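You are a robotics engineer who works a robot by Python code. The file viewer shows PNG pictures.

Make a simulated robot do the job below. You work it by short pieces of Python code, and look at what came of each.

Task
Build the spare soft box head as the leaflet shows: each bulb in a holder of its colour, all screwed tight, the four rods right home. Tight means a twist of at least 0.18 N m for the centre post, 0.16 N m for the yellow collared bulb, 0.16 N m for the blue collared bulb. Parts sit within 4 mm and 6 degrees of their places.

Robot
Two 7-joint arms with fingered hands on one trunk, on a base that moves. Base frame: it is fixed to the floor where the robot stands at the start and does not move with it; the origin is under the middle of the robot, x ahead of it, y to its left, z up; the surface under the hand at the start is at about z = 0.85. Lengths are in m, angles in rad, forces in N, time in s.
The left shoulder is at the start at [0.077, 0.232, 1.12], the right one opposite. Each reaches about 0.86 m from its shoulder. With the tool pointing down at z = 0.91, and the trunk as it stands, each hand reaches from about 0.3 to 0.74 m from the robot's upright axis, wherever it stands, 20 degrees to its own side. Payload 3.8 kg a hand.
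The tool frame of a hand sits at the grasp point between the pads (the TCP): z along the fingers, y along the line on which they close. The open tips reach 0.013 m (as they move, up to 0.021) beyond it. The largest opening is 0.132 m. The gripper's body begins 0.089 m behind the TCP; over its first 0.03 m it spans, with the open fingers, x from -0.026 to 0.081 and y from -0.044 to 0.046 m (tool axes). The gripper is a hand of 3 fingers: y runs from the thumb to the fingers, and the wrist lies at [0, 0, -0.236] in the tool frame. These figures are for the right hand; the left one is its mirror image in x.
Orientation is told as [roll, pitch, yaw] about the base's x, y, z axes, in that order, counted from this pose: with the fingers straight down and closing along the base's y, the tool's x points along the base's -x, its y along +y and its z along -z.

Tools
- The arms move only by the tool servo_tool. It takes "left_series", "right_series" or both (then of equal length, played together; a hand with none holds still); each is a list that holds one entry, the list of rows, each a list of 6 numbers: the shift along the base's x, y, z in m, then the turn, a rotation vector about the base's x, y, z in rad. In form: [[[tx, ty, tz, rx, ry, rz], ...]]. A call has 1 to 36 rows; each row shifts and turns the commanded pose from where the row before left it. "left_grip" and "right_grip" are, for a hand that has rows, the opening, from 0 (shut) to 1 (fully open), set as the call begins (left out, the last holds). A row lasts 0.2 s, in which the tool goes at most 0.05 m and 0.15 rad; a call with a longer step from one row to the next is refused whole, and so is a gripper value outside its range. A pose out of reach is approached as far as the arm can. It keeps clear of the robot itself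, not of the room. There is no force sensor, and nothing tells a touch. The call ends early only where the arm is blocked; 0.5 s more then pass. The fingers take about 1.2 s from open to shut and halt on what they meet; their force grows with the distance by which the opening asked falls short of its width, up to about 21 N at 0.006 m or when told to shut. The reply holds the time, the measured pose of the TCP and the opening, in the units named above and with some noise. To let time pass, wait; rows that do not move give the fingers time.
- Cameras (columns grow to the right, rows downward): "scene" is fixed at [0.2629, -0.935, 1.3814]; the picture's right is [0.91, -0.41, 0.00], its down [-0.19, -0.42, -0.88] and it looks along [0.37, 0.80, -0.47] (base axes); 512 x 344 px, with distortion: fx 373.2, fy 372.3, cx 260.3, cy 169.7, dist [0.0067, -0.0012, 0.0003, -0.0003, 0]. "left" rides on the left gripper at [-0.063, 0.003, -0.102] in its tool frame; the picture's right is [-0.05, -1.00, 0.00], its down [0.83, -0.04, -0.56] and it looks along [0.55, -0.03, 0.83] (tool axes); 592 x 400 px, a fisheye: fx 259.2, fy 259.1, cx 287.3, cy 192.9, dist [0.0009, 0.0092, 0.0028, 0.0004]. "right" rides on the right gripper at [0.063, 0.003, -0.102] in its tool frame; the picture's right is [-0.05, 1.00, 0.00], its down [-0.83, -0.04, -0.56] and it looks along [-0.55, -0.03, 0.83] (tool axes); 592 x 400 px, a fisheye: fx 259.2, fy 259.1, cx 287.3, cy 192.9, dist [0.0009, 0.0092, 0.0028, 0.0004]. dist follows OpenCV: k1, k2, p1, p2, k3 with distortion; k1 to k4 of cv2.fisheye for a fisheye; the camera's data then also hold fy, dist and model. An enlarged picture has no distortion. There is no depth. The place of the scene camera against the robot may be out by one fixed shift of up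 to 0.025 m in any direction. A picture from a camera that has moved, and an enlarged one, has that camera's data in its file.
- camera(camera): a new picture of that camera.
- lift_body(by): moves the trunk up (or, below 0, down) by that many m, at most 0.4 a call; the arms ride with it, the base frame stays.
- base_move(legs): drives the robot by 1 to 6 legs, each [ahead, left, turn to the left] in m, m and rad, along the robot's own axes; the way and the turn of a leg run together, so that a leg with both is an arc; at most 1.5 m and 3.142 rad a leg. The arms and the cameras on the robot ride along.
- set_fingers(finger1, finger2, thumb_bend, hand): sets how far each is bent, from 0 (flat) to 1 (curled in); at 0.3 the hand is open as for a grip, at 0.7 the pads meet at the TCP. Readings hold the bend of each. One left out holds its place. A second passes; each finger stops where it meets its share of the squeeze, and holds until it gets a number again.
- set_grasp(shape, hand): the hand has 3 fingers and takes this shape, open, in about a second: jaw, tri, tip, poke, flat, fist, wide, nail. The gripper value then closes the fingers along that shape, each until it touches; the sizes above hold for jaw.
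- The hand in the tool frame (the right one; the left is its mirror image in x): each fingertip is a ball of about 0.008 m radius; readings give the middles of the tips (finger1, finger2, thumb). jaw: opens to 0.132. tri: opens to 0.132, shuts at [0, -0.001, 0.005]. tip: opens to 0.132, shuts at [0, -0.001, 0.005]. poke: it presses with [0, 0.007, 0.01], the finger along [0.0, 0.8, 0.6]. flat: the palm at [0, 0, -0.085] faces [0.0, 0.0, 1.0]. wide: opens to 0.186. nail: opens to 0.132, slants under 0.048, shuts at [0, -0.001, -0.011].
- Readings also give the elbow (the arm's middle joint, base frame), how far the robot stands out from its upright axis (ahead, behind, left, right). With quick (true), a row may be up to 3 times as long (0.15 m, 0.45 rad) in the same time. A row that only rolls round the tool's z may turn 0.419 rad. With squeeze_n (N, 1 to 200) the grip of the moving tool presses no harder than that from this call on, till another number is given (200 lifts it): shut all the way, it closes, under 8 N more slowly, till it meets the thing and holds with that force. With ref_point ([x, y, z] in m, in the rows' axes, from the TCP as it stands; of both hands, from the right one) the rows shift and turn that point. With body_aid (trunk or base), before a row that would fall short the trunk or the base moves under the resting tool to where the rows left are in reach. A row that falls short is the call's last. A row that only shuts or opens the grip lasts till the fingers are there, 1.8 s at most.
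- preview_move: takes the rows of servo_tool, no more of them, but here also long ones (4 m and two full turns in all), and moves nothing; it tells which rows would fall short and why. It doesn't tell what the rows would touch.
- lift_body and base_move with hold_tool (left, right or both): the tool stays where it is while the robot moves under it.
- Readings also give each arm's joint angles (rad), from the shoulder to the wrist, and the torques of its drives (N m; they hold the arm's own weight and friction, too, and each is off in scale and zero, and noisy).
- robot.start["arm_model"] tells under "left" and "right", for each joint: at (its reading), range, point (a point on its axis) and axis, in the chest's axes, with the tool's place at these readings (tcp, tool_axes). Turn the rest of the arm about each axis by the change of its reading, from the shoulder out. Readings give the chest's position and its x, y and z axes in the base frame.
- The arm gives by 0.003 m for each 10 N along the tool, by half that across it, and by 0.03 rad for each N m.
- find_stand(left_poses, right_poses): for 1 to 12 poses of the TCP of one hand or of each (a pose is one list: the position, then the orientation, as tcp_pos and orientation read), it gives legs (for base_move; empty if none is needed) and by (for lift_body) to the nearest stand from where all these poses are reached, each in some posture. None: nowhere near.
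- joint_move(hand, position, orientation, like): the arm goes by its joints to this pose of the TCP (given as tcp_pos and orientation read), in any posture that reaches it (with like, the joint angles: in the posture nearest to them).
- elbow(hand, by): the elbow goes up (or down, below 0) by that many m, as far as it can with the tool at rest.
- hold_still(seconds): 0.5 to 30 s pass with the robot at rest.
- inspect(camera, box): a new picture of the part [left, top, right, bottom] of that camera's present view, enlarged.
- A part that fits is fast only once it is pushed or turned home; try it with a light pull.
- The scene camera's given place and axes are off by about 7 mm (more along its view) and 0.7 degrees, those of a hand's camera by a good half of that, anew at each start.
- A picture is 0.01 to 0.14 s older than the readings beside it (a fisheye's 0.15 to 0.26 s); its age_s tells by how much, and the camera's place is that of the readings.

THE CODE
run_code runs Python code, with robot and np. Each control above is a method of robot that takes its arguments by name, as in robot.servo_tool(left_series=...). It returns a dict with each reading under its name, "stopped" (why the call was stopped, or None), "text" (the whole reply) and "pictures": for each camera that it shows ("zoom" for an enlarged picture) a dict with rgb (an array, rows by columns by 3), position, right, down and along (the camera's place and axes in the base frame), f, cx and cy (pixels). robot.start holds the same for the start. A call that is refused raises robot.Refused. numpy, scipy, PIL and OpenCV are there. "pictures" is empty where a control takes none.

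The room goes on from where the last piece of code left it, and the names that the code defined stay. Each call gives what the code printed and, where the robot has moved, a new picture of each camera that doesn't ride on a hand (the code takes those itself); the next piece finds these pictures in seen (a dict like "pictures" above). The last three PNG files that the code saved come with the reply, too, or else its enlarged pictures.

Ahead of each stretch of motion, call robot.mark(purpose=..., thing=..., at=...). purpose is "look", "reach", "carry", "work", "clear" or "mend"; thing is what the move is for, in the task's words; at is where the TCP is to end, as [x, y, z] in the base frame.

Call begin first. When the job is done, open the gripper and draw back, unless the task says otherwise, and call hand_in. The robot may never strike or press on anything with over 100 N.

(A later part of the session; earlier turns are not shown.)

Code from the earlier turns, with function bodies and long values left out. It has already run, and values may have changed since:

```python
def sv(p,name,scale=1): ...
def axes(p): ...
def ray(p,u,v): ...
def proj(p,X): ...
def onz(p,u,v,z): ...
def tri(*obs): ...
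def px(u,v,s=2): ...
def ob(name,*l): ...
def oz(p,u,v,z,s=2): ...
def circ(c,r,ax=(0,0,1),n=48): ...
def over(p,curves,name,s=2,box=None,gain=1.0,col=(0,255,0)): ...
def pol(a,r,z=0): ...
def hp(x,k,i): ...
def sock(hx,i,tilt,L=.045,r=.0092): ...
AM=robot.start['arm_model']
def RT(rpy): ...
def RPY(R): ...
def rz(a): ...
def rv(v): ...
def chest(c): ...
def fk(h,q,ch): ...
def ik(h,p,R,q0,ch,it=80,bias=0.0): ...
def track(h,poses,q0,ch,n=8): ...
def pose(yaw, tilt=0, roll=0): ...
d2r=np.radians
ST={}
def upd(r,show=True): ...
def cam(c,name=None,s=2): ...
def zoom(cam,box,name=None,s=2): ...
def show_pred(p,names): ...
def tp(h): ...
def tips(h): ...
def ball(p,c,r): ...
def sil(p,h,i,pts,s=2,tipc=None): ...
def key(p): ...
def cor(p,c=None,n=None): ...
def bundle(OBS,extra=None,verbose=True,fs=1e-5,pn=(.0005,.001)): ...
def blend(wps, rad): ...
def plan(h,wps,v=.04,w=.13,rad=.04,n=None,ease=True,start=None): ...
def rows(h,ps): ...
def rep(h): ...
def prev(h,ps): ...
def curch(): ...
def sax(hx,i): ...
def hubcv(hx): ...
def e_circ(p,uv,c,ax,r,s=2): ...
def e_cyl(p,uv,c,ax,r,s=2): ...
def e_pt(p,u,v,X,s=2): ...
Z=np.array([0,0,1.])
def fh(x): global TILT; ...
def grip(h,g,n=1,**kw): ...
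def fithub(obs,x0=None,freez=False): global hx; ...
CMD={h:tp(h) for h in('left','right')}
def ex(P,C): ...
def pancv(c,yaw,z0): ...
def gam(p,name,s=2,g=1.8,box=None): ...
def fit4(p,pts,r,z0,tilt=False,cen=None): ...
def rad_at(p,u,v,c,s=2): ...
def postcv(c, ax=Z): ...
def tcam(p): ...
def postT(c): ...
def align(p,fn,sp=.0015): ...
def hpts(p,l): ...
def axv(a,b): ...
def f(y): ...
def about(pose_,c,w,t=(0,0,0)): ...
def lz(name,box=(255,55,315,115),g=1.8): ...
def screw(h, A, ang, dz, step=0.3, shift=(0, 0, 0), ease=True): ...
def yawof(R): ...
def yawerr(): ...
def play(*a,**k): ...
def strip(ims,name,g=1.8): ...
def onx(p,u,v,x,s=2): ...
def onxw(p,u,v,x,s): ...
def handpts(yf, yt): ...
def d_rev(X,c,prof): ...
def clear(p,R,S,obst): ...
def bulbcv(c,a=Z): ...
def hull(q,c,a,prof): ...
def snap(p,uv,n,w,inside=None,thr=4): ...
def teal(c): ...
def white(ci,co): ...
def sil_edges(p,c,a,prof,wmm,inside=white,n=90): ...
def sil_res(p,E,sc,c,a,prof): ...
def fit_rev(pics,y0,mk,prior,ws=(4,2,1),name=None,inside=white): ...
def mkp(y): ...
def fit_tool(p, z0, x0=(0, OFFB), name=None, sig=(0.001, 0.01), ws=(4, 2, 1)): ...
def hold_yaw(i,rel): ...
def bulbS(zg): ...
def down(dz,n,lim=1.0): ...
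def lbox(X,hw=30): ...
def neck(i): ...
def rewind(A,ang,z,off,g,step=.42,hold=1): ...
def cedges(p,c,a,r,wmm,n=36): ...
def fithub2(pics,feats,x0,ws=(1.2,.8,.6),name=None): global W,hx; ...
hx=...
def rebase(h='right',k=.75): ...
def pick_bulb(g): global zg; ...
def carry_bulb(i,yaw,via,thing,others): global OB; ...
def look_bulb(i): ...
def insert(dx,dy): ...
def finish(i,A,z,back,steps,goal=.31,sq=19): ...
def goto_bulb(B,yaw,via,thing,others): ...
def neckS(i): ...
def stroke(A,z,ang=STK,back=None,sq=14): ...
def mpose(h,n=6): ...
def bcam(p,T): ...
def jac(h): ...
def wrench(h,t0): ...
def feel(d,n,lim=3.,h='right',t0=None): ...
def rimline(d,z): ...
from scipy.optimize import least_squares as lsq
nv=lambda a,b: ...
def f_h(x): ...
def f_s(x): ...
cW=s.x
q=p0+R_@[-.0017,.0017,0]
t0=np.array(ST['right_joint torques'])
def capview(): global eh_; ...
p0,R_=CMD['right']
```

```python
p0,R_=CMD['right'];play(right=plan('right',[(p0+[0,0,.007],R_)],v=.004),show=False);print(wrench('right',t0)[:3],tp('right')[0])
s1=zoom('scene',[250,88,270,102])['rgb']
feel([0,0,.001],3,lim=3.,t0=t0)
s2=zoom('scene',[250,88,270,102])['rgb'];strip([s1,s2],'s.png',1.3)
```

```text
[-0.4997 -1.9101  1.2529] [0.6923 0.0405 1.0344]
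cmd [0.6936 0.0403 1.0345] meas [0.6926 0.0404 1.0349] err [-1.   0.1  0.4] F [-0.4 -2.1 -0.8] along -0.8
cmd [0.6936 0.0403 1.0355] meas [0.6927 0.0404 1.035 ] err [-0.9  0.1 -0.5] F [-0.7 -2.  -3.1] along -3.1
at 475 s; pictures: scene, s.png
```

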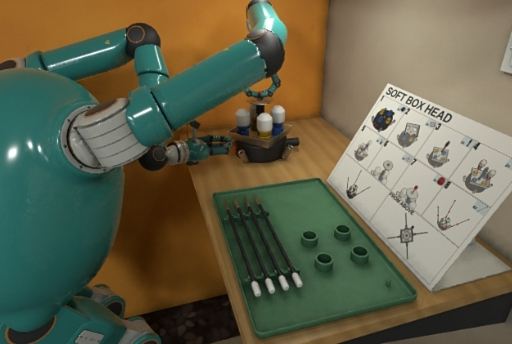

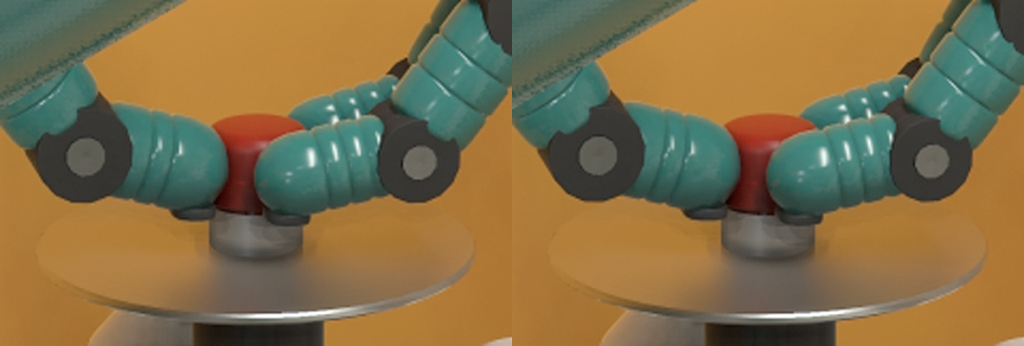

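```python
print(np.array(AM['right']['range']))
def qnow(h): return np.array(ST[h+'_joint angles'])
def Rsock(i,phi):
    a=sax(hx,i);e=np.r_[a[:2],0];e/=np.linalg.norm(e);od=e*a[2]-Z*np.linalg.norm(a[:2]);tg=np.cross(Z,e)
    z=np.cos(phi)*od+np.sin(phi)*tg;return np.c_[a,np.cross(z,a),z]
ch=curch();rng=np.random.default_rng(0);rg=np.array(AM['right']['range'])
def sols(p,R,n=30):
    out=[]
    for k in range(n):
        q0=np.array([2.,1.4,-1.5,1.6,0,0,0])+rng.normal(0,1,7)*[.4,.4,.4,.3,1.6,1,1.8];q0=np.clip(q0,rg[:,0]+.1,rg[:,1]-.1)
        q,e,el=ik('right',p,R,q0,ch,it=60)
        if e<1e-3:out.append((np.minimum(q-rg[:,0],rg[:,1]-q).min(),q,el))
    return sorted(out,key=lambda x:-x[0])
np.set_printoptions(precision=2,suppress=True,linewidth=160)
for i,phis in((0,(-30,0,30)),(1,(-80,-50,-20)),(3,(30,60,90)),(2,(-130,-90,-60))):
    for ph in phis:
        R=Rsock(i,d2r(ph));p=hp(hx,'M',i)+sax(hx,i)*.19;S_=sols(p,R,16)
        print(i,ph,'wrist',p-R[:,2]*.236,len(S_))
        for m,q,el in S_[:4]:print('    ',round(m,2),q,el)
np.set_printoptions(precision=4)
```

```text
[[-1.1519  2.9671]
 [-0.4014  2.5656]
 [-2.5656  2.5656]
 [ 0.0349  2.5133]
 [-2.8623  2.8623]
 [-2.0071  2.0071]
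 [-3.002   3.002 ]]
0 -30 wrist [0.64 0.16 1.17] 11
     0.48 [ 1.76  0.31 -0.58  1.07 -0.08 -1.53  2.33] [ 0.55 -0.1   1.05]
     0.47 [ 1.79  0.35 -0.66  1.07  0.   -1.53  2.38] [ 0.55 -0.11  1.06]
     0.36 [ 2.11  0.55 -1.42  1.08 -2.5   1.4  -0.36] [ 0.57 -0.13  1.16]
     0.2 [ 2.13  0.56 -1.46  1.08  0.67 -1.38  2.8 ] [ 0.56 -0.13  1.17]
0 0 wrist [0.69 0.04 1.18] 9
     0.71 [ 2.25  0.89 -1.73  1.35 -2.12  0.72 -0.38] [ 0.58 -0.23  1.22]
     0.7 [ 2.27  0.89 -1.75  1.35 -2.11  0.71 -0.37] [ 0.58 -0.23  1.22]
     0.68 [ 2.14  0.9  -1.54  1.35 -2.18  0.81 -0.47] [ 0.59 -0.24  1.19]
     0.49 [ 1.56  0.08  0.22  1.33 -0.04 -1.37  1.58] [ 0.51 -0.09  0.98]
0 30 wrist [ 0.78 -0.04  1.17] 14
     1.08 [ 1.85  0.94 -1.11  1.12 -1.31  0.62 -1.62] [ 0.6  -0.27  1.12]
     1.08 [ 1.75  0.88 -0.88  1.12  1.64 -0.73  1.56] [ 0.6  -0.26  1.09]
     1.08 [ 1.75  0.88 -0.88  1.11  1.65 -0.73  1.55] [ 0.6  -0.26  1.09]
     1.08 [ 1.7   0.84 -0.75  1.11 -1.6   0.8  -1.59] [ 0.6  -0.26  1.08]
1 -80 wrist [0.41 0.05 1.08] 13
     0.34 [ 1.46  0.47 -0.91  2.17 -0.15 -1.53  2.17] [ 0.55 -0.18  0.96]
     0.3 [ 1.91  0.69 -1.36  2.18  0.05 -1.56  2.7 ] [ 0.59 -0.19  1.11]
     0.15 [ 2.05  0.71 -1.51  2.18  0.1  -1.55  2.85] [ 0.58 -0.18  1.15]
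     0.05 [ 2.15  0.71 -1.61  2.18  0.14 -1.54  2.96] [ 0.58 -0.18  1.18]
1 -50 wrist [ 0.5  -0.    1.14] 15
     0.4 [ 1.4   0.63 -0.58  2.12  0.64 -1.17  1.77] [ 0.57 -0.24  0.97]
     0.38 [ 1.71  0.93 -1.    2.13  0.63 -0.9   2.19] [ 0.6  -0.28  1.08]
     0.38 [ 1.84  0.99 -1.17  2.14  0.58 -0.82  2.34] [ 0.6  -0.29  1.12]
     0.38 [ 1.85  0.99 -1.18  2.14  0.58 -0.82  2.35] [ 0.6  -0.29  1.12]
1 -20 wrist [0.62 0.01 1.17] 16
     0.78 [ 1.76  0.95 -0.96  1.74  1.84 -0.75  1.1 ] [ 0.6  -0.28  1.1 ]
     0.77 [ 1.84  1.   -1.09  1.74  1.94 -0.66  1.06] [ 0.6  -0.29  1.13]
     0.77 [ 1.85  1.   -1.1   1.74  1.94 -0.66  1.06] [ 0.6  -0.29  1.13]
     0.77 [ 1.89  1.01 -1.16  1.74 -1.15  0.62 -2.11] [ 0.59 -0.29  1.14]
3 30 wrist [ 0.61 -0.04  1.17] 15
     0.38 [ 2.59  1.11 -2.17  1.91  1.   -1.54 -2.34] [ 0.54 -0.3   1.29]
     0.3 [ 2.35  1.19 -1.85  1.91  0.88 -1.7  -2.46] [ 0.56 -0.33  1.24]
     0.27 [ 1.37 -0.13  0.38  1.89 -1.03 -1.56  2.05] [ 0.45 -0.07  0.91]
     0.2 [ 2.16  1.21 -1.59  1.92 -2.36  1.81  0.59] [ 0.57 -0.34  1.21]
3 60 wrist [ 0.58 -0.15  1.12] 15
     0.31 [ 0.98  0.74 -0.02  2.19  0.03 -1.57  2.69] [ 0.52 -0.35  0.9 ]
     0.29 [ 2.34  1.52 -1.98  2.23  0.35 -1.27 -2.37] [ 0.53 -0.43  1.23]
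     0.29 [ 2.32  1.53 -1.96  2.23  0.35 -1.27 -2.37] [ 0.53 -0.43  1.22]
     0.29 [ 2.27  1.53 -1.9   2.23  0.35 -1.28 -2.4 ] [ 0.53 -0.43  1.22]
3 90 wrist [ 0.61 -0.26  1.06] 14
     0.36 [ 0.96  1.7  -0.68  2.15 -0.3  -0.62 -2.25] [ 0.48 -0.51  1.13]
     0.35 [ 2.21  1.76 -2.11  2.16 -0.55 -0.72 -1.88] [ 0.49 -0.49  1.2 ]
     0.35 [ 1.26  1.76 -1.03  2.16 -0.38 -0.65 -2.11] [ 0.48 -0.51  1.15]
     0.35 [ 2.12  1.77 -2.01  2.17 -0.53 -0.71 -1.91] [ 0.49 -0.49  1.19]
2 -130 wrist [ 0.52 -0.29  0.99] 14
     0.14 [ 0.14  1.05  0.16  2.38 -0.26  0.45  2.64] [ 0.36 -0.54  0.93]
     0.11 [ 0.53  1.83 -0.64  2.4   1.11  0.88  1.34] [ 0.45 -0.53  1.15]
     0.11 [ 2.12  1.85 -2.38  2.41 -2.06 -0.99 -1.87] [ 0.46 -0.52  1.18]
     0.1 [ 0.67  1.85 -0.8   2.41 -2.03 -0.9  -1.81] [ 0.45 -0.53  1.15]
2 -90 wrist [ 0.66 -0.26  1.06] 14
     0.54 [ 2.04  1.71 -1.92  1.98  0.32  1.19  2.15] [ 0.5  -0.48  1.19]
     0.54 [ 2.05  1.71 -1.93  1.98  0.32  1.19  2.15] [ 0.5  -0.48  1.19]
     0.53 [ 1.66  1.72 -1.48  1.98  0.26  1.16  2.24] [ 0.5  -0.49  1.16]
     0.2 [ 0.68  1.14  0.01  1.94  2.66 -1.24 -0.11] [ 0.48 -0.48  0.96]
2 -60 wrist [ 0.73 -0.18  1.12] 13
     0.44 [ 2.06  1.44 -1.73  1.66 -0.    1.57  2.43] [ 0.55 -0.41  1.19]
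     0.44 [ 2.04  1.44 -1.7   1.66 -0.01  1.57  2.44] [ 0.55 -0.41  1.19]
     0.44 [ 2.13  1.43 -1.84  1.66  0.03  1.57  2.39] [ 0.55 -0.41  1.2 ]
     0.44 [ 1.86  1.45 -1.46  1.66 -0.07  1.57  2.53] [ 0.55 -0.42  1.16]
at 475 s; pictures: none, as the robot has not moved
```

```python
Sx=cam('scene')
b1=oz(Sx,327,180,.854,s=1);b2=oz(Sx,432,291,.854,s=1);tl=(b2-b1)/np.linalg.norm(b2-b1)
o,d=ray(cor(Sx),388,83);t1=o+d*((b1-o)@tl)/(d@tl);print(b1,b2,t1)
LEAF=(b1,b2,t1)
print(fk('left',qnow('left'),curch())[2],fk('right',qnow('right'),curch())[2],curch())
```

```text
[ 0.7892 -0.1939  0.854 ] [ 0.7417 -0.6164  0.854 ] [ 0.9372 -0.2105  1.114 ]
[[ 0.0811  0.0979  1.0906]
 [ 0.0807  0.1614  1.1177]
 [ 0.1699  0.146   1.1515]
 [ 0.3831  0.0904  1.2087]
 [ 0.3902  0.026   1.1329]
 [ 0.3479 -0.0853  0.9693]
 [ 0.399  -0.0672  0.9598]] [[ 0.223  -0.2196  1.0905]
 [ 0.2723 -0.2625  1.1127]
 [ 0.3637 -0.2616  1.1443]
 [ 0.5763 -0.2298  1.2192]
 [ 0.6313 -0.1497  1.2417]
 [ 0.6917  0.0412  1.2707]
 [ 0.6919  0.0411  1.2157]] (array([ 0.1354, -0.0683,  1.0987]), array([[ 0.8339, -0.4079,  0.3719],
       [ 0.3726,  0.913 ,  0.166 ],
       [-0.4073,  0.0002,  0.9133]]))
at 475 s; pictures: none, as the robot has not moved
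```

```python
def dseg(X,a,b):
    t=np.clip((X-a)@(b-a)/((b-a)@(b-a)),0,1);return np.linalg.norm(X-a-t[:,None]*(b-a),axis=1)
PROF_HUB=[(0,0),(.088,0),(.088,.05),(.078,.06),(.078,.14),(.068,.151),(.043,.151),(.043,.177),(.011,.177),(.011,.199),(0,.199)]
DONE=[]
def obst(X):
    o={};c=np.r_[hx[:2],.853];o['hub']=d_rev(X,c,PROF_HUB)
    Y=(X-c)@rz(hx[2]+np.pi/4);q=np.maximum(np.c_[np.abs(Y[:,0])-.075,np.abs(Y[:,1])-.075,Y[:,2]-.084],0);o['pan']=np.linalg.norm(q,axis=1)
    o['spig']=dseg(X,c+[0,0,.03],c+pol(hx[2],.125,.03))-.016
    o['wall']=np.minimum((.317-.107*(X[:,0]-.49)-X[:,1])*.994,1.03+.107*X[:,1]-X[:,0])
    o['table']=np.where(X[:,0]>.40+.14*X[:,1],X[:,2]-np.where(X[:,1]<-.15,.878,.854),9)
    b1,b2,t1=LEAF;u=(b2-b1);L1=np.linalg.norm(u);u=u/L1;v=t1-b1;L2=np.linalg.norm(v);v=v/L2;Q=X-b1
    o['leaf']=np.linalg.norm(Q-np.outer(np.clip(Q@u,0,L1),u)-np.outer(np.clip(Q@v,0,L2),v),axis=1)
    t,Rt,pt,_=fk('left',qnow('left'),curch())
    o['larm']=np.min([dseg(X,pt[1],pt[3])-.06,dseg(X,pt[3],pt[5])-.058,dseg(X,pt[5],t-Rt[:,2]*.04)-.05,dseg(X,t-Rt[:,2]*.13,t+Rt@[-.07,0,-.11])-.025],0)
    cp,cR=curch();o['torso']=dseg(X,cp-cR[:,2]*.3,cp+cR[:,2]*.05)-.2
    for i in DONE:o['rod%d'%i]=dseg(X,hp(hx,'M',i),hp(hx,'M',i)+sax(hx,i)*.29)-.007
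    return o
HS=handpts(.0125,.0135)
def rodpts(d): return np.c_[np.linspace(-d,.32-d,17),np.zeros(17),np.full(17,.005),np.full(17,.005)]
def check(p,R,d=None,q=None,skiptip=False):
    S=HS if d is None else np.vstack([HS,rodpts(d)[(4 if skiptip else 0):]]);X=S[:,:3]@R.T+p;r=S[:,3]
    if q is not None:
        t,Rt,pt,_=fk('right',q,curch());A_=np.linspace(pt[3],pt[5],6);X=np.vstack([X,A_]);r=np.r_[r,np.full(6,.058)]
    out={k:float((v-r).min()) for k,v in obst(X).items()}
    if q is not None and d is not None:
        Xr=rodpts(d)[:,:3]@R.T+p;out['self']=float(min(dseg(Xr,pt[3],pt[5]).min(),dseg(Xr,pt[1],pt[3]).min())-.065)
    return out
def short(o,n=3): return ' '.join('%s %.0f'%(k,v*1e3) for k,v in sorted(o.items(),key=lambda x:x[1])[:n])
def tcp_for(i,R,d,s): return hp(hx,'M',i)+sax(hx,i)*(d+s)-R[:,2]*.005   # s: tip above the mouth
qB={0:[2.,.9,-1.4,1.2,-1.4,.6,-1.4],1:[1.9,1.,-1.3,1.8,-1.5,.6,-1.8],3:[2.1,1.3,-1.6,2.,-2.2,1.5,.7],2:[2.04,1.7,-1.9,2.,.3,1.2,2.15]}
np.set_printoptions(precision=2)
for i,phis in((0,(0,15,30)),(1,(-50,-35,-20,0)),(3,(15,30,45,60)),(2,(-110,-90,-70))):
    for ph in phis:
        R=Rsock(i,d2r(ph))
        for d in(.175,):
            for s in(.03,-.045):
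                p=tcp_for(i,R,d,s);q,e,el=ik('right',p,R,qB[i],ch);print(i,ph,d,s,q,round(e,4),short(check(p,R,d,q,True)))
np.set_printoptions(precision=4)
```

```text
0 0 0.175 0.03 [ 2.24  0.89 -1.66  1.32 -2.09  0.75 -0.46] 0.0 wall 59 hub 71 pan 99
0 0 0.175 -0.045 [ 2.1   0.97 -1.61  1.56 -2.36  0.82 -0.23] 0.0 hub -2 pan 45 table 70
0 15 0.175 0.03 [ 2.13  0.98 -1.55  1.26 -1.72  0.53 -0.92] 0.0002 wall 59 hub 76 pan 99
0 15 0.175 -0.045 [ 2.03  1.07 -1.57  1.51 -2.1   0.48 -0.55] 0.0001 hub 6 pan 45 table 70
0 30 0.175 0.03 [ 1.93  0.95 -1.22  1.08 -1.18  0.61 -1.67] 0.0001 wall 59 hub 79 pan 99
0 30 0.175 -0.045 [ 1.82  1.07 -1.29  1.35 -1.3   0.42 -1.51] 0.0001 hub 20 pan 45 table 70
1 -50 0.175 0.03 [ 1.87  0.98 -1.16  2.14 -2.52  0.85 -0.81] 0.0 larm 16 wall 32 hub 79
1 -50 0.175 -0.045 [ 1.63  1.04 -1.11  2.18 -2.66  0.76 -0.86] 0.0001 larm 1 hub 38 pan 45
1 -35 0.175 0.03 [ 1.99  1.07 -1.27  1.98 -1.92  0.51 -1.29] 0.0 wall 32 larm 75 hub 79
1 -35 0.175 -0.045 [ 1.81  1.13 -1.28  2.01 -2.01  0.41 -1.35] 0.0001 hub 24 pan 45 larm 55
1 -20 0.175 0.03 [ 1.9   1.   -1.12  1.74 -1.17  0.66 -2.07] 0.0 wall 32 hub 79 pan 99
1 -20 0.175 -0.045 [ 1.73  1.06 -1.12  1.77 -1.14  0.61 -2.24] 0.0001 hub 11 pan 45 wall 60
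1 0 0.175 0.03 [ 1.88  0.81 -1.01  1.31 -0.81  1.13 -2.5 ] 0.0 wall 32 hub 71 pan 99
1 0 0.175 -0.045 [ 1.74  0.86 -1.01  1.35 -0.81  1.11 -2.63] 0.0001 hub -2 pan 45 wall 60
3 15 0.175 0.03 [ 2.27  1.06 -1.69  1.65 -2.15  1.93  0.55] 0.0 hub 76 pan 99 leaf 111
3 15 0.175 -0.045 [ 2.18  0.95 -1.7   1.67 -2.16  1.95  0.72] 0.0 hub 6 pan 45 table 70
3 30 0.175 0.03 [ 2.25  1.23 -1.66  1.92 -2.31  1.78  0.59] 0.0 hub 79 pan 99 leaf 108
3 30 0.175 -0.045 [ 2.16  1.1  -1.7   1.94 -2.36  1.82  0.76] 0.0 hub 20 pan 45 larm 68
3 45 0.175 0.03 [ 2.2   1.4  -1.66  2.12 -2.51  1.57  0.6 ] 0.0 hub 79 pan 99 leaf 105
3 45 0.175 -0.045 [ 2.1   1.26 -1.72  2.14 -2.61  1.66  0.78] 0.0 hub 34 larm 41 pan 45
3 60 0.175 0.03 [ 2.1   1.58 -1.65  2.24 -2.76  1.29  0.63] 0.0 hub 79 pan 99 leaf 103
3 60 0.175 -0.045 [ 2.64  1.17 -2.54  2.24 -2.83  1.31  1.26] 0.0031 hub 40 pan 45 larm 49
2 -110 0.175 0.03 [ 1.94  1.89 -1.94  2.23  0.6   0.99  1.87] 0.0 larm 16 hub 79 pan 99
2 -110 0.175 -0.045 [ 1.8   1.67 -1.96  2.05  0.67  1.06  1.69] 0.0001 larm -1 table 35 hub 40
2 -90 0.175 0.03 [ 2.05  1.75 -1.9   1.99  0.3   1.2   2.2 ] 0.0 larm 16 hub 79 pan 99
2 -90 0.175 -0.045 [ 1.93  1.56 -1.94  1.83  0.35  1.23  2.02] 0.0001 larm -1 hub 40 pan 45
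2 -70 0.175 0.03 [ 2.14  1.56 -1.86  1.77  0.11  1.45  2.37] 0.0 larm 16 hub 79 pan 99
2 -70 0.175 -0.045 [ 2.02  1.4  -1.91  1.6   0.12  1.47  2.21] 0.0 larm -1 hub 40 pan 45
at 475 s; pictures: none, as the robot has not moved
```

```python
ROD={4:(np.array([.564,-.2054,.871]),np.array([.523,-.492,.871]))}
ur=ROD[4][1]-ROD[4][0];ur/=np.linalg.norm(ur)
def Rpick(roll,u=None):
    u=ur if u is None else u;z=-Z-u*(-Z@u);z/=np.linalg.norm(z);R=np.c_[u,np.cross(z,u),z];return R@rv([-roll,0,0])
Rk=Rpick(d2r(18));print(Rk)
pk=ROD[4][0]+ur*.178-Rk[:,2]*.005
p0,R_=CMD['right'];pm=np.array([.665,-.10,1.10])
(q1,e,el),=track('right',[(pm,R_)],qnow('right'),ch);print(q1,e)
pj=pk-Rk[:,2]*.11
q2,e,el=ik('right',pj,Rk,[1.9,2.1,-1.7,2.,-1.3,1.4,.7],ch);print(q2,e,el)
print(ik('right',pk,Rk,q2,ch))
for s in np.linspace(0,1,11):
    q=q1+(q2-q1)*s;t,Rt,_,_=fk('right',q,ch);print(round(s,1),t,short(check(t,Rt,None,q)))
```

```text
[[-0.1416 -0.9415 -0.3059]
 [-0.9899  0.1347  0.0438]
 [ 0.      0.309  -0.9511]]
[ 2.2964  1.3002 -1.3589  1.5734  1.9726 -1.8509  1.4669] 6.002180950592682e-06
[ 2.0019  2.1157 -1.5338  1.9068 -1.0616  1.7951  0.809 ] 1.757618369381504e-05 [ 0.3907 -0.5521  1.1957]
(array([ 1.8758,  2.1467, -1.7432,  2.0927, -1.173 ,  1.4467,  0.807 ]), 1.6541456883861066e-05, array([ 0.3809, -0.5564,  1.1942]))
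0.0 [ 0.665 -0.1    1.1  ] hub 106 pan 154 larm 156
0.1 [ 0.7664 -0.0839  1.1093] hub 109 leaf 162 pan 167
0.2 [ 0.8491 -0.0839  1.1587] leaf 133 wall 149 hub 161
0.3 [ 0.8889 -0.0872  1.2271] wall 110 leaf 156 hub 219
0.4 [ 0.8797 -0.0828  1.2841] wall 121 leaf 174 hub 252
0.5 [ 0.833  -0.071   1.3021] wall 174 leaf 195 hub 237
0.6 [ 0.7693 -0.0653  1.2681] leaf 205 hub 217 wall 221
0.7 [ 0.7076 -0.0861  1.1899] hub 167 leaf 202 larm 229
0.8 [ 0.657  -0.1495  1.0937] hub 140 pan 165 larm 169
0.9 [ 0.6155 -0.256   1.0142] table 119 leaf 176 larm 190
1.0 [ 0.574  -0.3866  0.9804] table 85 leaf 182 larm 280
at 475 s; pictures: none, as the robot has not moved
```

```python
np.set_printoptions(precision=2)
dG=.18
pl=pk+[0,0,.12]
qa,e,el=ik('right',pl,Rk,[1.9,2.1,-1.7,2.,1.9,-1.5,-2.3],ch);qb,e2,el=ik('right',pl,Rk,q2,ch);print(qa,e,qb,e2)
R0s=Rsock(0,d2r(28));pe=tcp_for(0,R0s,dG,.05);qe,e,el=ik('right',pe,R0s,qB[0],ch);print(qe,e)
for nm,qs in(('A',qa),('B',qb)):
    for s in np.linspace(0,1,11):
        q=qs+(qe-qs)*s;t,Rt,_,_=fk('right',q,ch);print(nm,round(s,1),t,'tip',t-Rt[:,0]*dG,'z',Rt[:,2],short(check(t,Rt,dG,q)))
np.set_printoptions(precision=4)
```

```text
[ 2.04  2.19 -1.49  2.02  2.12 -1.84 -2.26] 1.5463191362903538e-05 [ 2.03  2.19 -1.49  2.02 -1.02  1.83  0.88] 1.7017553133387455e-05
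[ 1.99  0.91 -1.23  1.   -1.2   0.64 -1.64] 7.224752857818475e-05
A 0.0 [ 0.54 -0.38  1.  ] tip [ 0.57 -0.2   1.  ] z [-0.31  0.04 -0.95] table 100 larm 135 self 154
A 0.1 [ 0.67 -0.38  0.99] tip [ 0.71 -0.2   0.99] z [ 0.1  -0.03 -0.99] table 102 leaf 130 pan 149
A 0.2 [ 0.79 -0.36  1.03] tip [ 0.83 -0.18  1.04] z [ 0.5  -0.08 -0.86] leaf 50 table 134 wall 169
A 0.3 [ 0.89 -0.32  1.1 ] tip [ 0.91 -0.14  1.11] z [ 0.8  -0.05 -0.6 ] leaf 6 wall 84 self 176
A 0.4 [ 0.95 -0.26  1.18] tip [ 0.94 -0.08  1.18] z [ 0.96  0.07 -0.28] wall 15 leaf 27 self 176
A 0.5 [ 0.97 -0.18  1.24] tip [ 0.93 -0.    1.22] z [ 0.97  0.26 -0.  ] wall -24 leaf 75 self 176
A 0.6 [ 0.97 -0.08  1.28] tip [0.89 0.07 1.22] z [0.85 0.49 0.17] wall -23 leaf 130 self 176
A 0.7 [0.94 0.01 1.28] tip [0.85 0.13 1.18] z [0.68 0.71 0.19] wall 7 leaf 151 self 176
A 0.8 [0.9  0.09 1.24] tip [0.81 0.15 1.1 ] z [0.51 0.86 0.07] wall 52 hub 136 leaf 156
A 0.9 [0.88 0.14 1.18] tip [0.8  0.15 1.02] z [ 0.4   0.9  -0.17] hub 75 wall 93 pan 106
A 1.0 [0.87 0.17 1.1 ] tip [0.8  0.12 0.94] z [ 0.36  0.82 -0.44] hub 49 pan 52 wall 53
B 0.0 [ 0.54 -0.38  1.  ] tip [ 0.57 -0.2   1.  ] z [-0.31  0.04 -0.95] table 100 larm 135 self 154
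B 0.1 [ 0.6  -0.34  1.  ] tip [ 0.58 -0.16  1.02] z [-0.2   0.11 -0.97] table 91 larm 116 hub 158
B 0.2 [ 0.65 -0.3   1.  ] tip [ 0.58 -0.13  1.04] z [-0.1   0.19 -0.98] table 86 leaf 104 larm 106
B 0.3 [ 0.7  -0.24  1.01] tip [ 0.59 -0.11  1.05] z [-0.    0.28 -0.96] leaf 42 table 94 larm 98
B 0.4 [ 0.75 -0.19  1.02] tip [ 0.6  -0.09  1.05] z [ 0.08  0.37 -0.93] leaf -1 larm 90 hub 92
B 0.5 [ 0.78 -0.13  1.04] tip [ 0.61 -0.07  1.04] z [ 0.15  0.46 -0.87] leaf 33 hub 61 larm 82
B 0.6 [ 0.81 -0.07  1.05] tip [ 0.64 -0.04  1.02] z [ 0.21  0.55 -0.81] hub 24 wall 64 pan 76
B 0.7 [ 0.84 -0.01  1.06] tip [ 0.67 -0.01  1.  ] z [ 0.26  0.64 -0.73] hub -15 pan 52 wall 56
B 0.8 [0.86 0.05 1.08] tip [0.71 0.03 0.98] z [ 0.3   0.71 -0.63] hub -41 pan 31 wall 63
B 0.9 [0.87 0.11 1.09] tip [0.75 0.07 0.96] z [ 0.33  0.77 -0.54] hub -14 pan 12 spig 60
B 1.0 [0.87 0.17 1.1 ] tip [0.8  0.12 0.94] z [ 0.36  0.82 -0.44] hub 49 pan 52 wall 53
at 475 s; pictures: none, as the robot has not moved
```

```python
p0,R_=CMD['right']
robot.mark(purpose='clear',thing='red cap',at=pm.tolist())
play(right=[(p0-[0,0,.001],R_)]*2,right_grip=.24,show=False)
play(right=plan('right',[(p0+[0,0,.045],R_),(pm,R_)],v=.04,rad=.03))
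robot.mark(purpose='reach',thing='rod',at=pk.tolist())
r=upd(robot.set_grasp(shape='jaw',hand='right'),False)
Sd=zoom('scene',[235,78,285,118],'s.png')
q2,e,el=ik('right',pj,Rk,q2,curch())
r=upd(robot.joint_move(hand='right',position=pj.tolist(),orientation=RPY(Rk).tolist(),like=q2.tolist()),False);print(r['stopped']);CMD['right']=(pj.copy(),Rk);rep('right');print(curch())
```

```text
right t 478.7 tcp [ 0.6633 -0.0974  1.1014] err mm [-1.7  2.6  1.4] mrad [ 0. -3.  7.] w 0.0321 
   q [2.339, 1.302, -1.391, 1.578, 1.99, -1.847, 1.466] tq [13.33, 0.09, 5.08, -1.65, 0.03, -0.07, 0.07] elb [0.5486, -0.3597, 1.2441]
None
right t 485.3 tcp [ 0.5735 -0.3864  0.9803] err mm [-0.5  0.2 -0.1] mrad [ 1. -1.  3.] w 0.132 
   q [1.843, 2.128, -1.389, 1.908, -1.031, 1.773, 0.787] tq [4.74, 2.26, 5.21, -0.9, 0.19, 0.19, 0.1] elb [0.3879, -0.5489, 1.2021]
(array([ 0.1366, -0.0675,  1.0961]), array([[ 0.8318, -0.4079,  0.3765],
       [ 0.3716,  0.913 ,  0.1682],
       [-0.4124,  0.    ,  0.911 ]]))
at 485 s; pictures: scene, s.png
```

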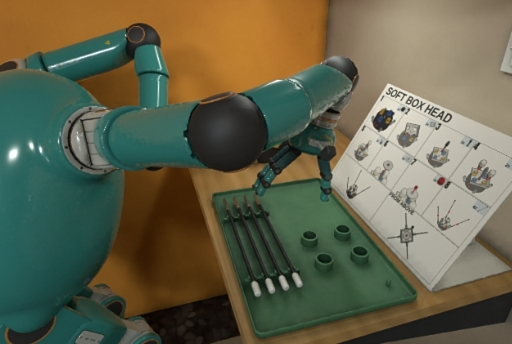

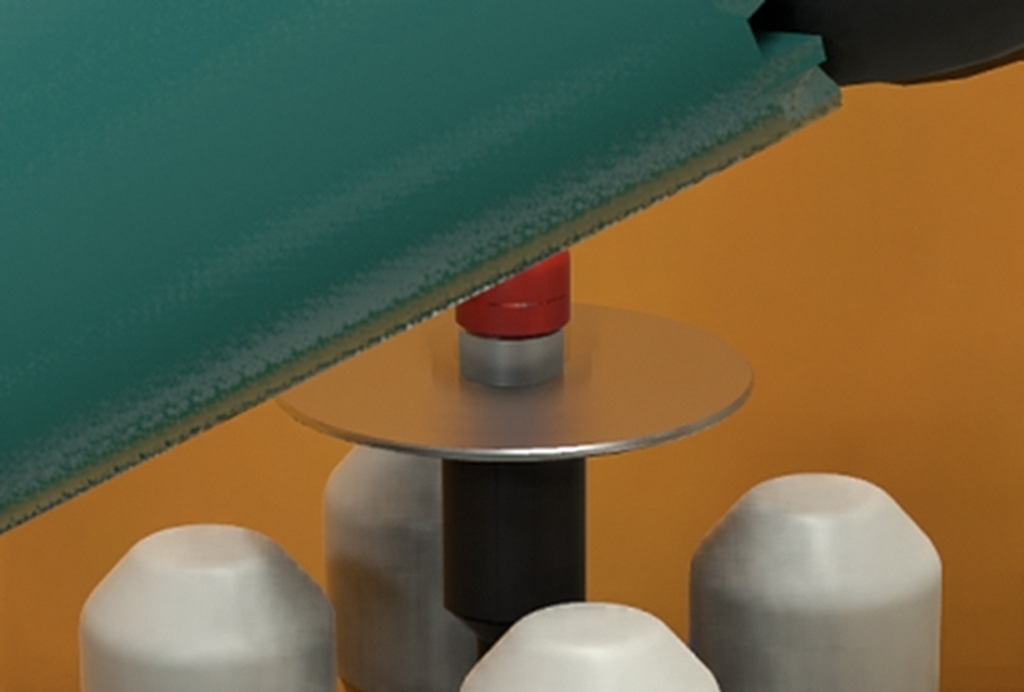

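```python
T1=tp('right');Ra=bcam(zoom('right',[130,40,450,380]),T1);sv(Ra,'ra.png',2)
Sa=zoom('scene',[210,188,330,305],'sa.png',2)
play(right=plan('right',[(pk-Rk[:,2]*.032,Rk)],v=.018),right_grip=.115)
T=tp('right');print(ST['right_fingertips'])
Rb=bcam(zoom('right',[150,60,430,380]),T);sv(Rb,'rb.png',2)
```

```text
right t 490.5 tcp [ 0.5496 -0.3822  0.9066] err mm [-0.5  1.   0.4] mrad [ 1. -1.  1.] w 0.041 
   q [1.808, 2.159, -1.583, 2.056, -1.11, 1.531, 0.789] tq [4.45, 3.35, 5.15, -0.75, 0.18, 0.2, 0.04] elb [0.3783, -0.5547, 1.1982]
[[0.0119, 0.0232, 0.005], [-0.0125, 0.0218, 0.0049], [-0.0006, -0.0362, 0.0047]]
at 491 s; pictures: scene, ra.png, sa.png, rb.png
```

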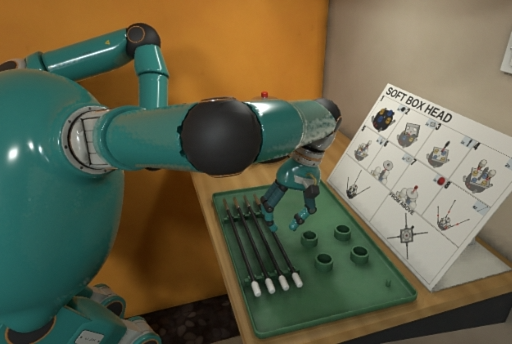

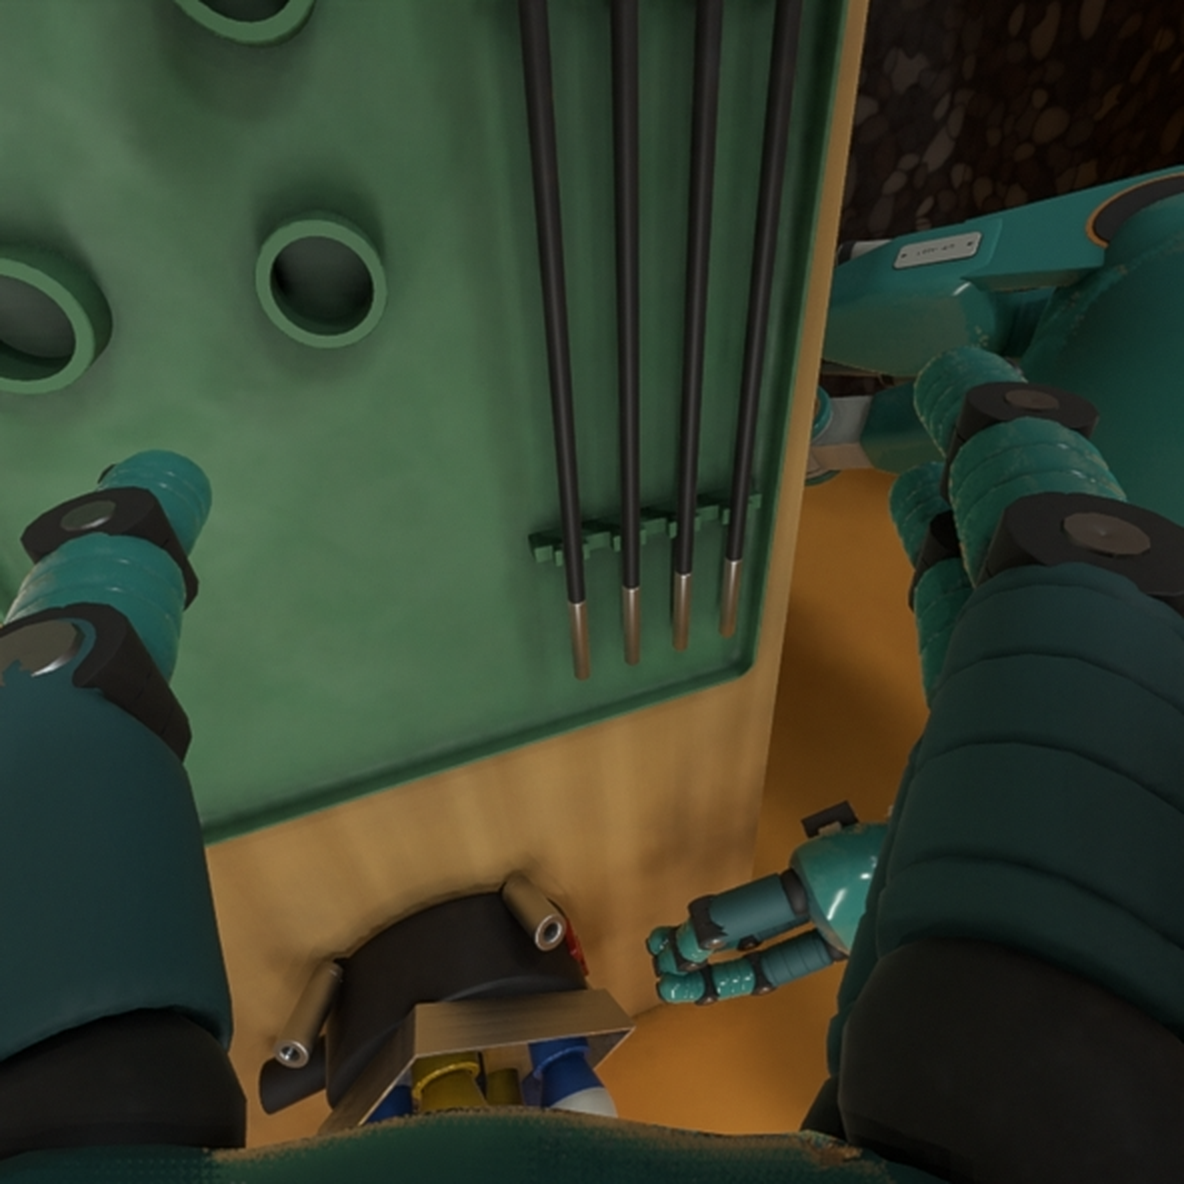

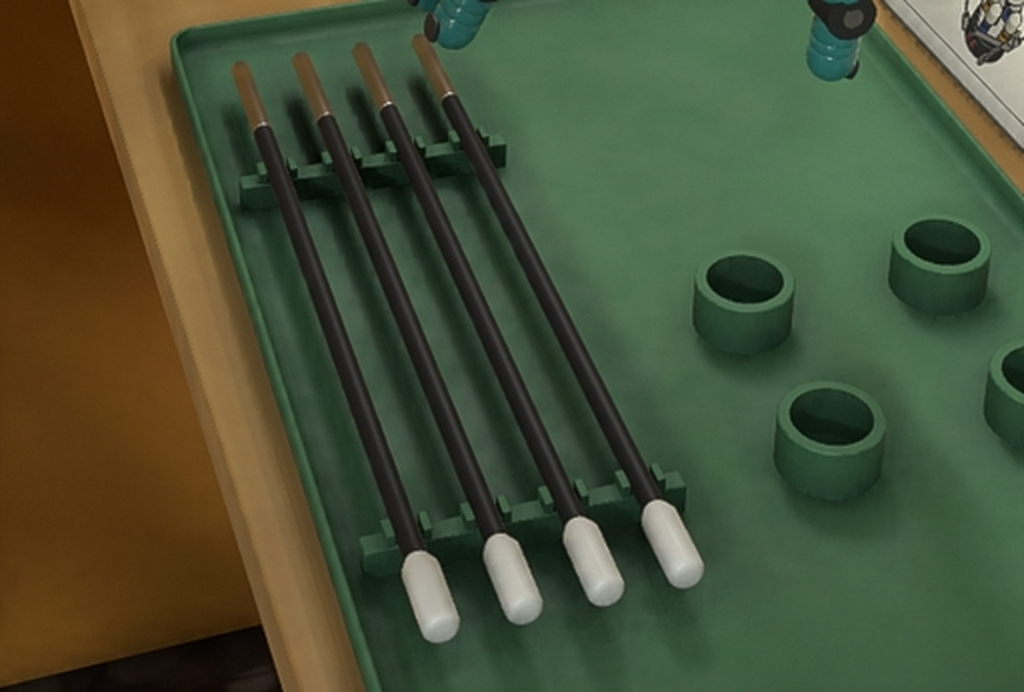

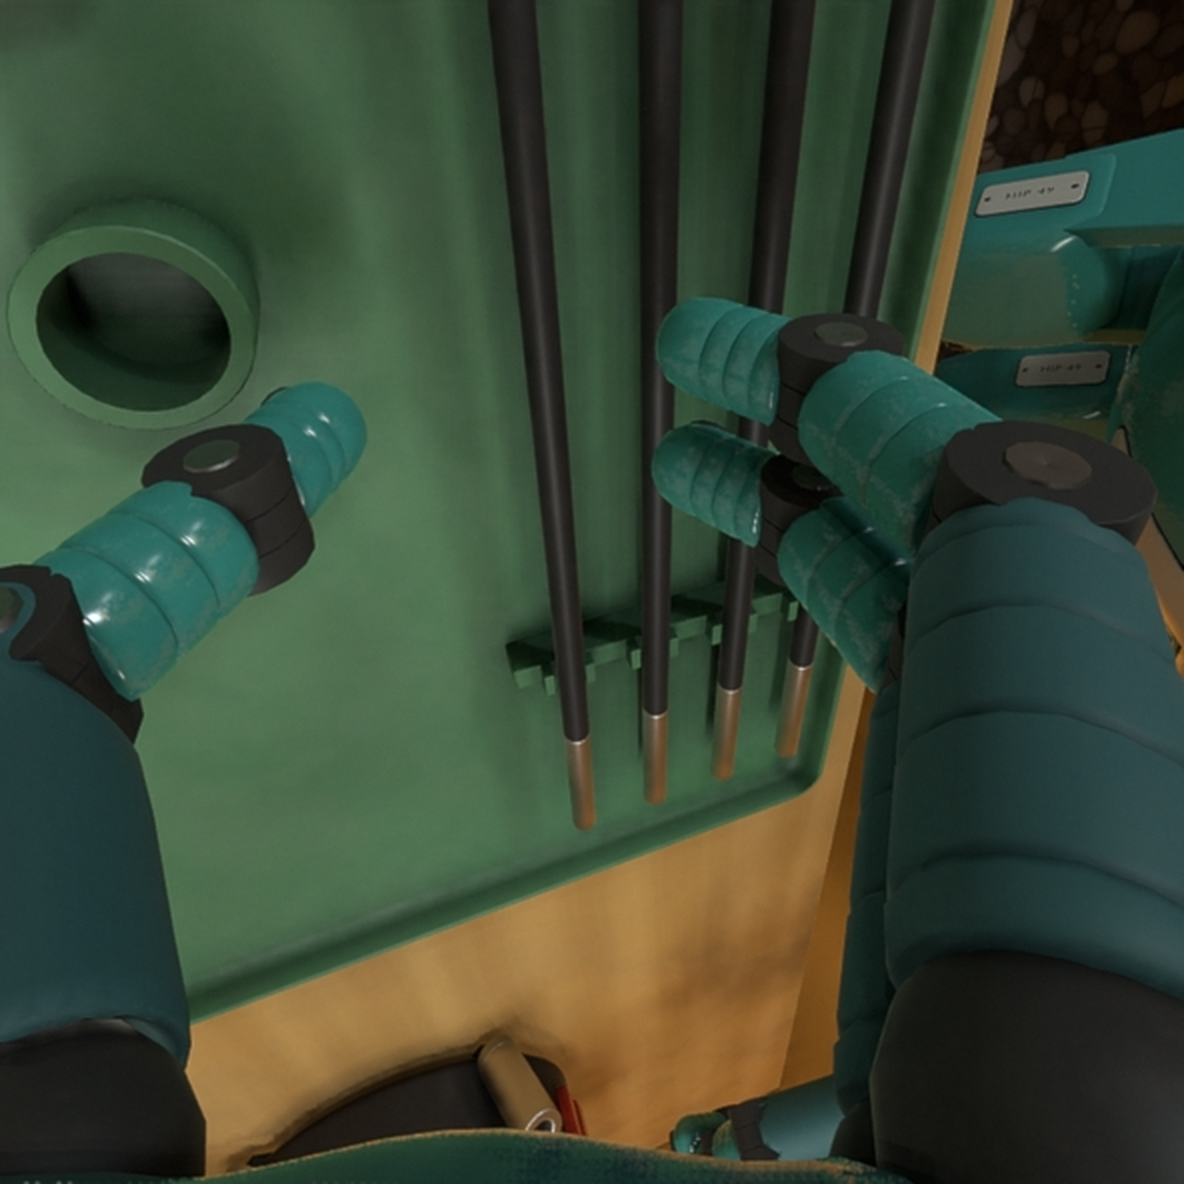

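```python
Rb2=bcam(zoom('right',[150,60,430,380]),T);sv(Rb2,'rb.png',2)
Sb2=zoom('scene',[240,190,330,255],'sb.png',2)
J={}
for k,a,b,s_ in((4,(576,603),(576,741),(449,95)),(3,(630,589),(654,714),(387,105)),(2,(683,575),(729,690),(324,115)),(1,(734,561),(800,667),(262,126))):
    X,res=tri((cor(Ra),*px(*a)),(cor(Rb),*px(*b)),(cor(Sa),*px(*s_)));J[k]=X;print(k,X,res)
```

```text
4 [ 0.5593 -0.2509  0.8722] [0.001, 0.001, 0.0006]
3 [ 0.5336 -0.2463  0.8713] [0.0009, 0.0008, 0.0006]
2 [ 0.5075 -0.2425  0.8714] [0.001, 0.0009, 0.0005]
1 [ 0.4818 -0.2398  0.872 ] [0.001, 0.0011, 0.0003]
at 494 s; pictures: rb.png, sb.png
```

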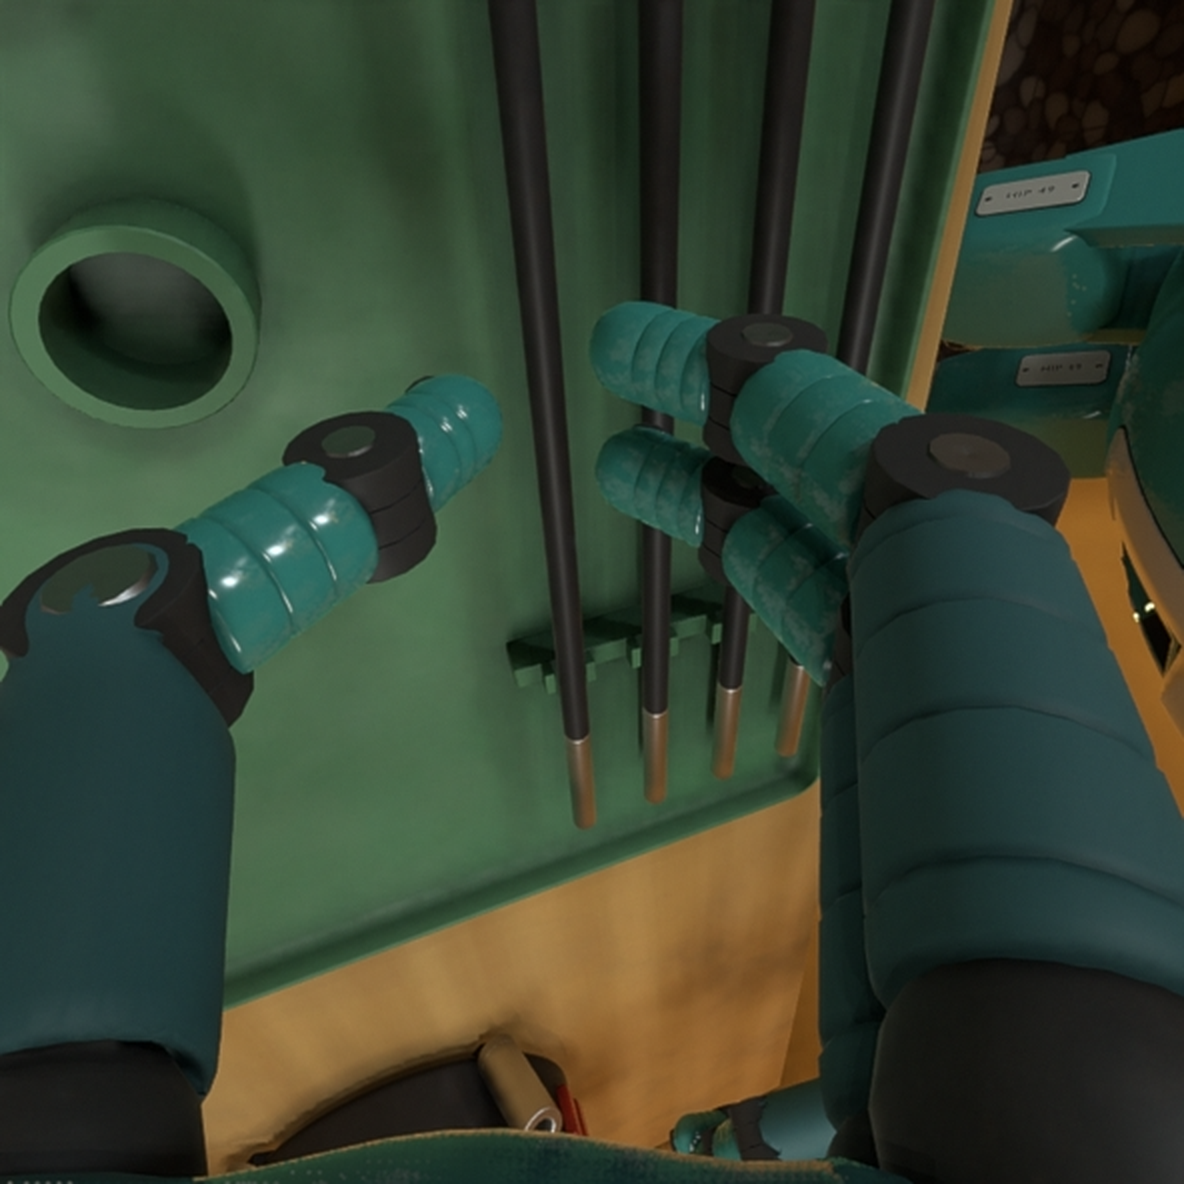

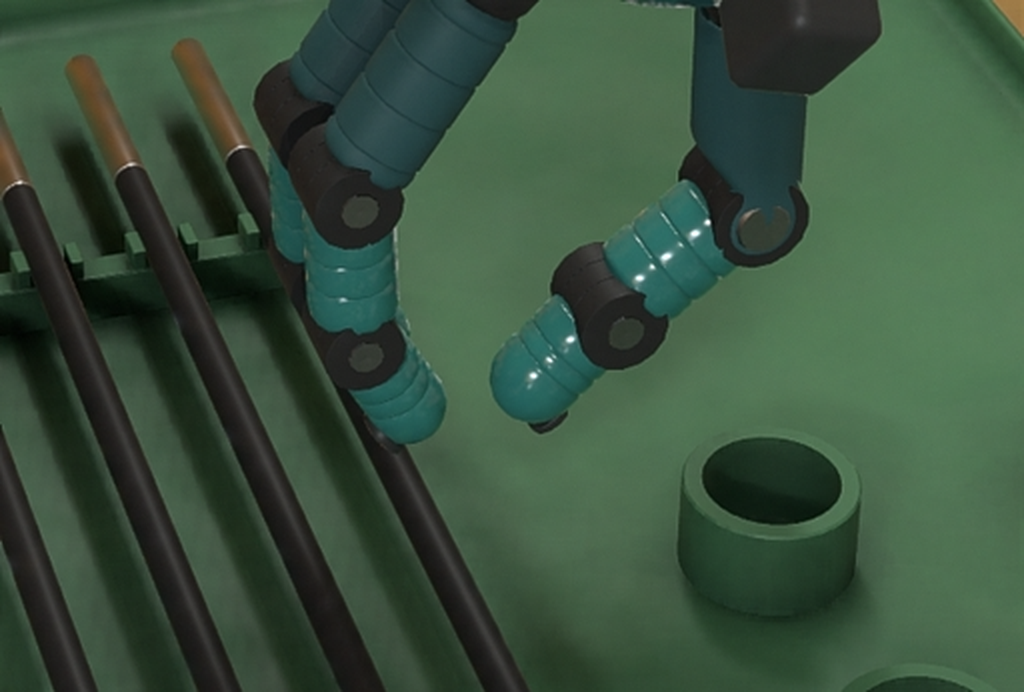

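```python
def sil(q,a,u,r,ts):
    X=a+np.outer(ts,u);n=np.cross(u,a-q['position']);n/=np.linalg.norm(n);return X+n*r,X-n*r
def rod_edges(p,a,u,r,ts,wmm,thr=4):
    q=cor(p);out=[]
    for S_ in sil(q,a,u,r,ts):
        ok=((S_-q['position'])@q['along'])>.02;S_=S_[ok]
        uv=proj(q,S_);t=proj(q,S_+u*1e-3)-uv;nn=np.c_[t[:,1],-t[:,0]];nn/=np.linalg.norm(nn,axis=1)[:,None]
        for x,n_,Xs in zip(uv,nn,S_):
            sc=q['f']/((Xs-q['position'])@q['along']);e=snap(p,[x],[n_],max(wmm*1e-3*sc,1.5),thr=thr)
            if len(e):out.append(e[0])
    return np.array(out).reshape(-1,2)
def rays(p,uv):
    q=cor(p);return q['position'],np.array([ray(q,*x)[1] for x in uv])
def e_line(od,a,u,r):
    o,D=od;m=np.cross(D,u);m/=np.linalg.norm(m,axis=1)[:,None];return np.abs(m@(a-o))-r
def rack(x,k):
    u=np.array([np.cos(x[2]),np.sin(x[2]),0]);n=np.array([u[1],-u[0],0]);return np.r_[J[4][:2],x[1]]+n*(x[0]+(4-k)*x[4]),u
x=np.array([0,.8715,np.arctan2(ur[1],ur[0]),.0045,.026])
def fitrack(p,x,ks,tsf,fix=None):
    for w in(3,1.5,1.):
        E={k:rays(p,rod_edges(p,*rack(x,k),x[3],tsf(k),w)) for k in ks}
        f=lambda y:np.r_[np.concatenate([e_line(E[k],*rack(y,k),y[3]) for k in ks]),100*(y[4]-.026),0 if fix is None else 100*(y[1]-fix)]
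        s=lsq(f,x,x_scale=[1e-3,1e-3,.01,1e-3,1e-3],loss='soft_l1',f_scale=1e-4);x=s.x
    print(x,len(s.fun),np.median(np.abs(s.fun)));return x
xa=fitrack(Ra,x,(4,3,2,1),lambda k:np.r_[.005,.01,np.linspace(.04,.21,14)])
xb=fitrack(Rb2,xa,(4,3,2,1),lambda k:np.r_[.005,.01,np.linspace(.04,.21,14)] if k==4 else np.linspace(.15,.21,8))
xs_=fitrack(Sa,xa,(4,3,2,1),lambda k:np.linspace(.04,.21,14),fix=xb[1])
cur=[c for k in(4,3,2,1) for c in sil(cor(Rb2),*rack(xb,k),xb[3],np.linspace(-.05,.22,10))];over(Rb2,cur,'rb.png',2,gain=1.4)
a4,u4=rack(xb,4);X=a4+u4*((T[0]-a4)@u4);print('rod in tool',(X-T[0])@T[1],u4@T[1],'from joint',(T[0]-a4)@u4)
```

```text
[ 0.0005  0.8708 -1.7137  0.0039  0.026 ] 124 0.00011428594455880248
[ 0.0002  0.8711 -1.7165  0.0038  0.026 ] 60 6.42896870357353e-05
[ 0.0008  0.8711 -1.7129  0.0038  0.026 ] 113 2.868598710029091e-05
rod in tool [-0.     -0.0018  0.0368] [1.     0.0049 0.0005] from joint 0.13126559376527783
at 494 s; pictures: rb.png
```

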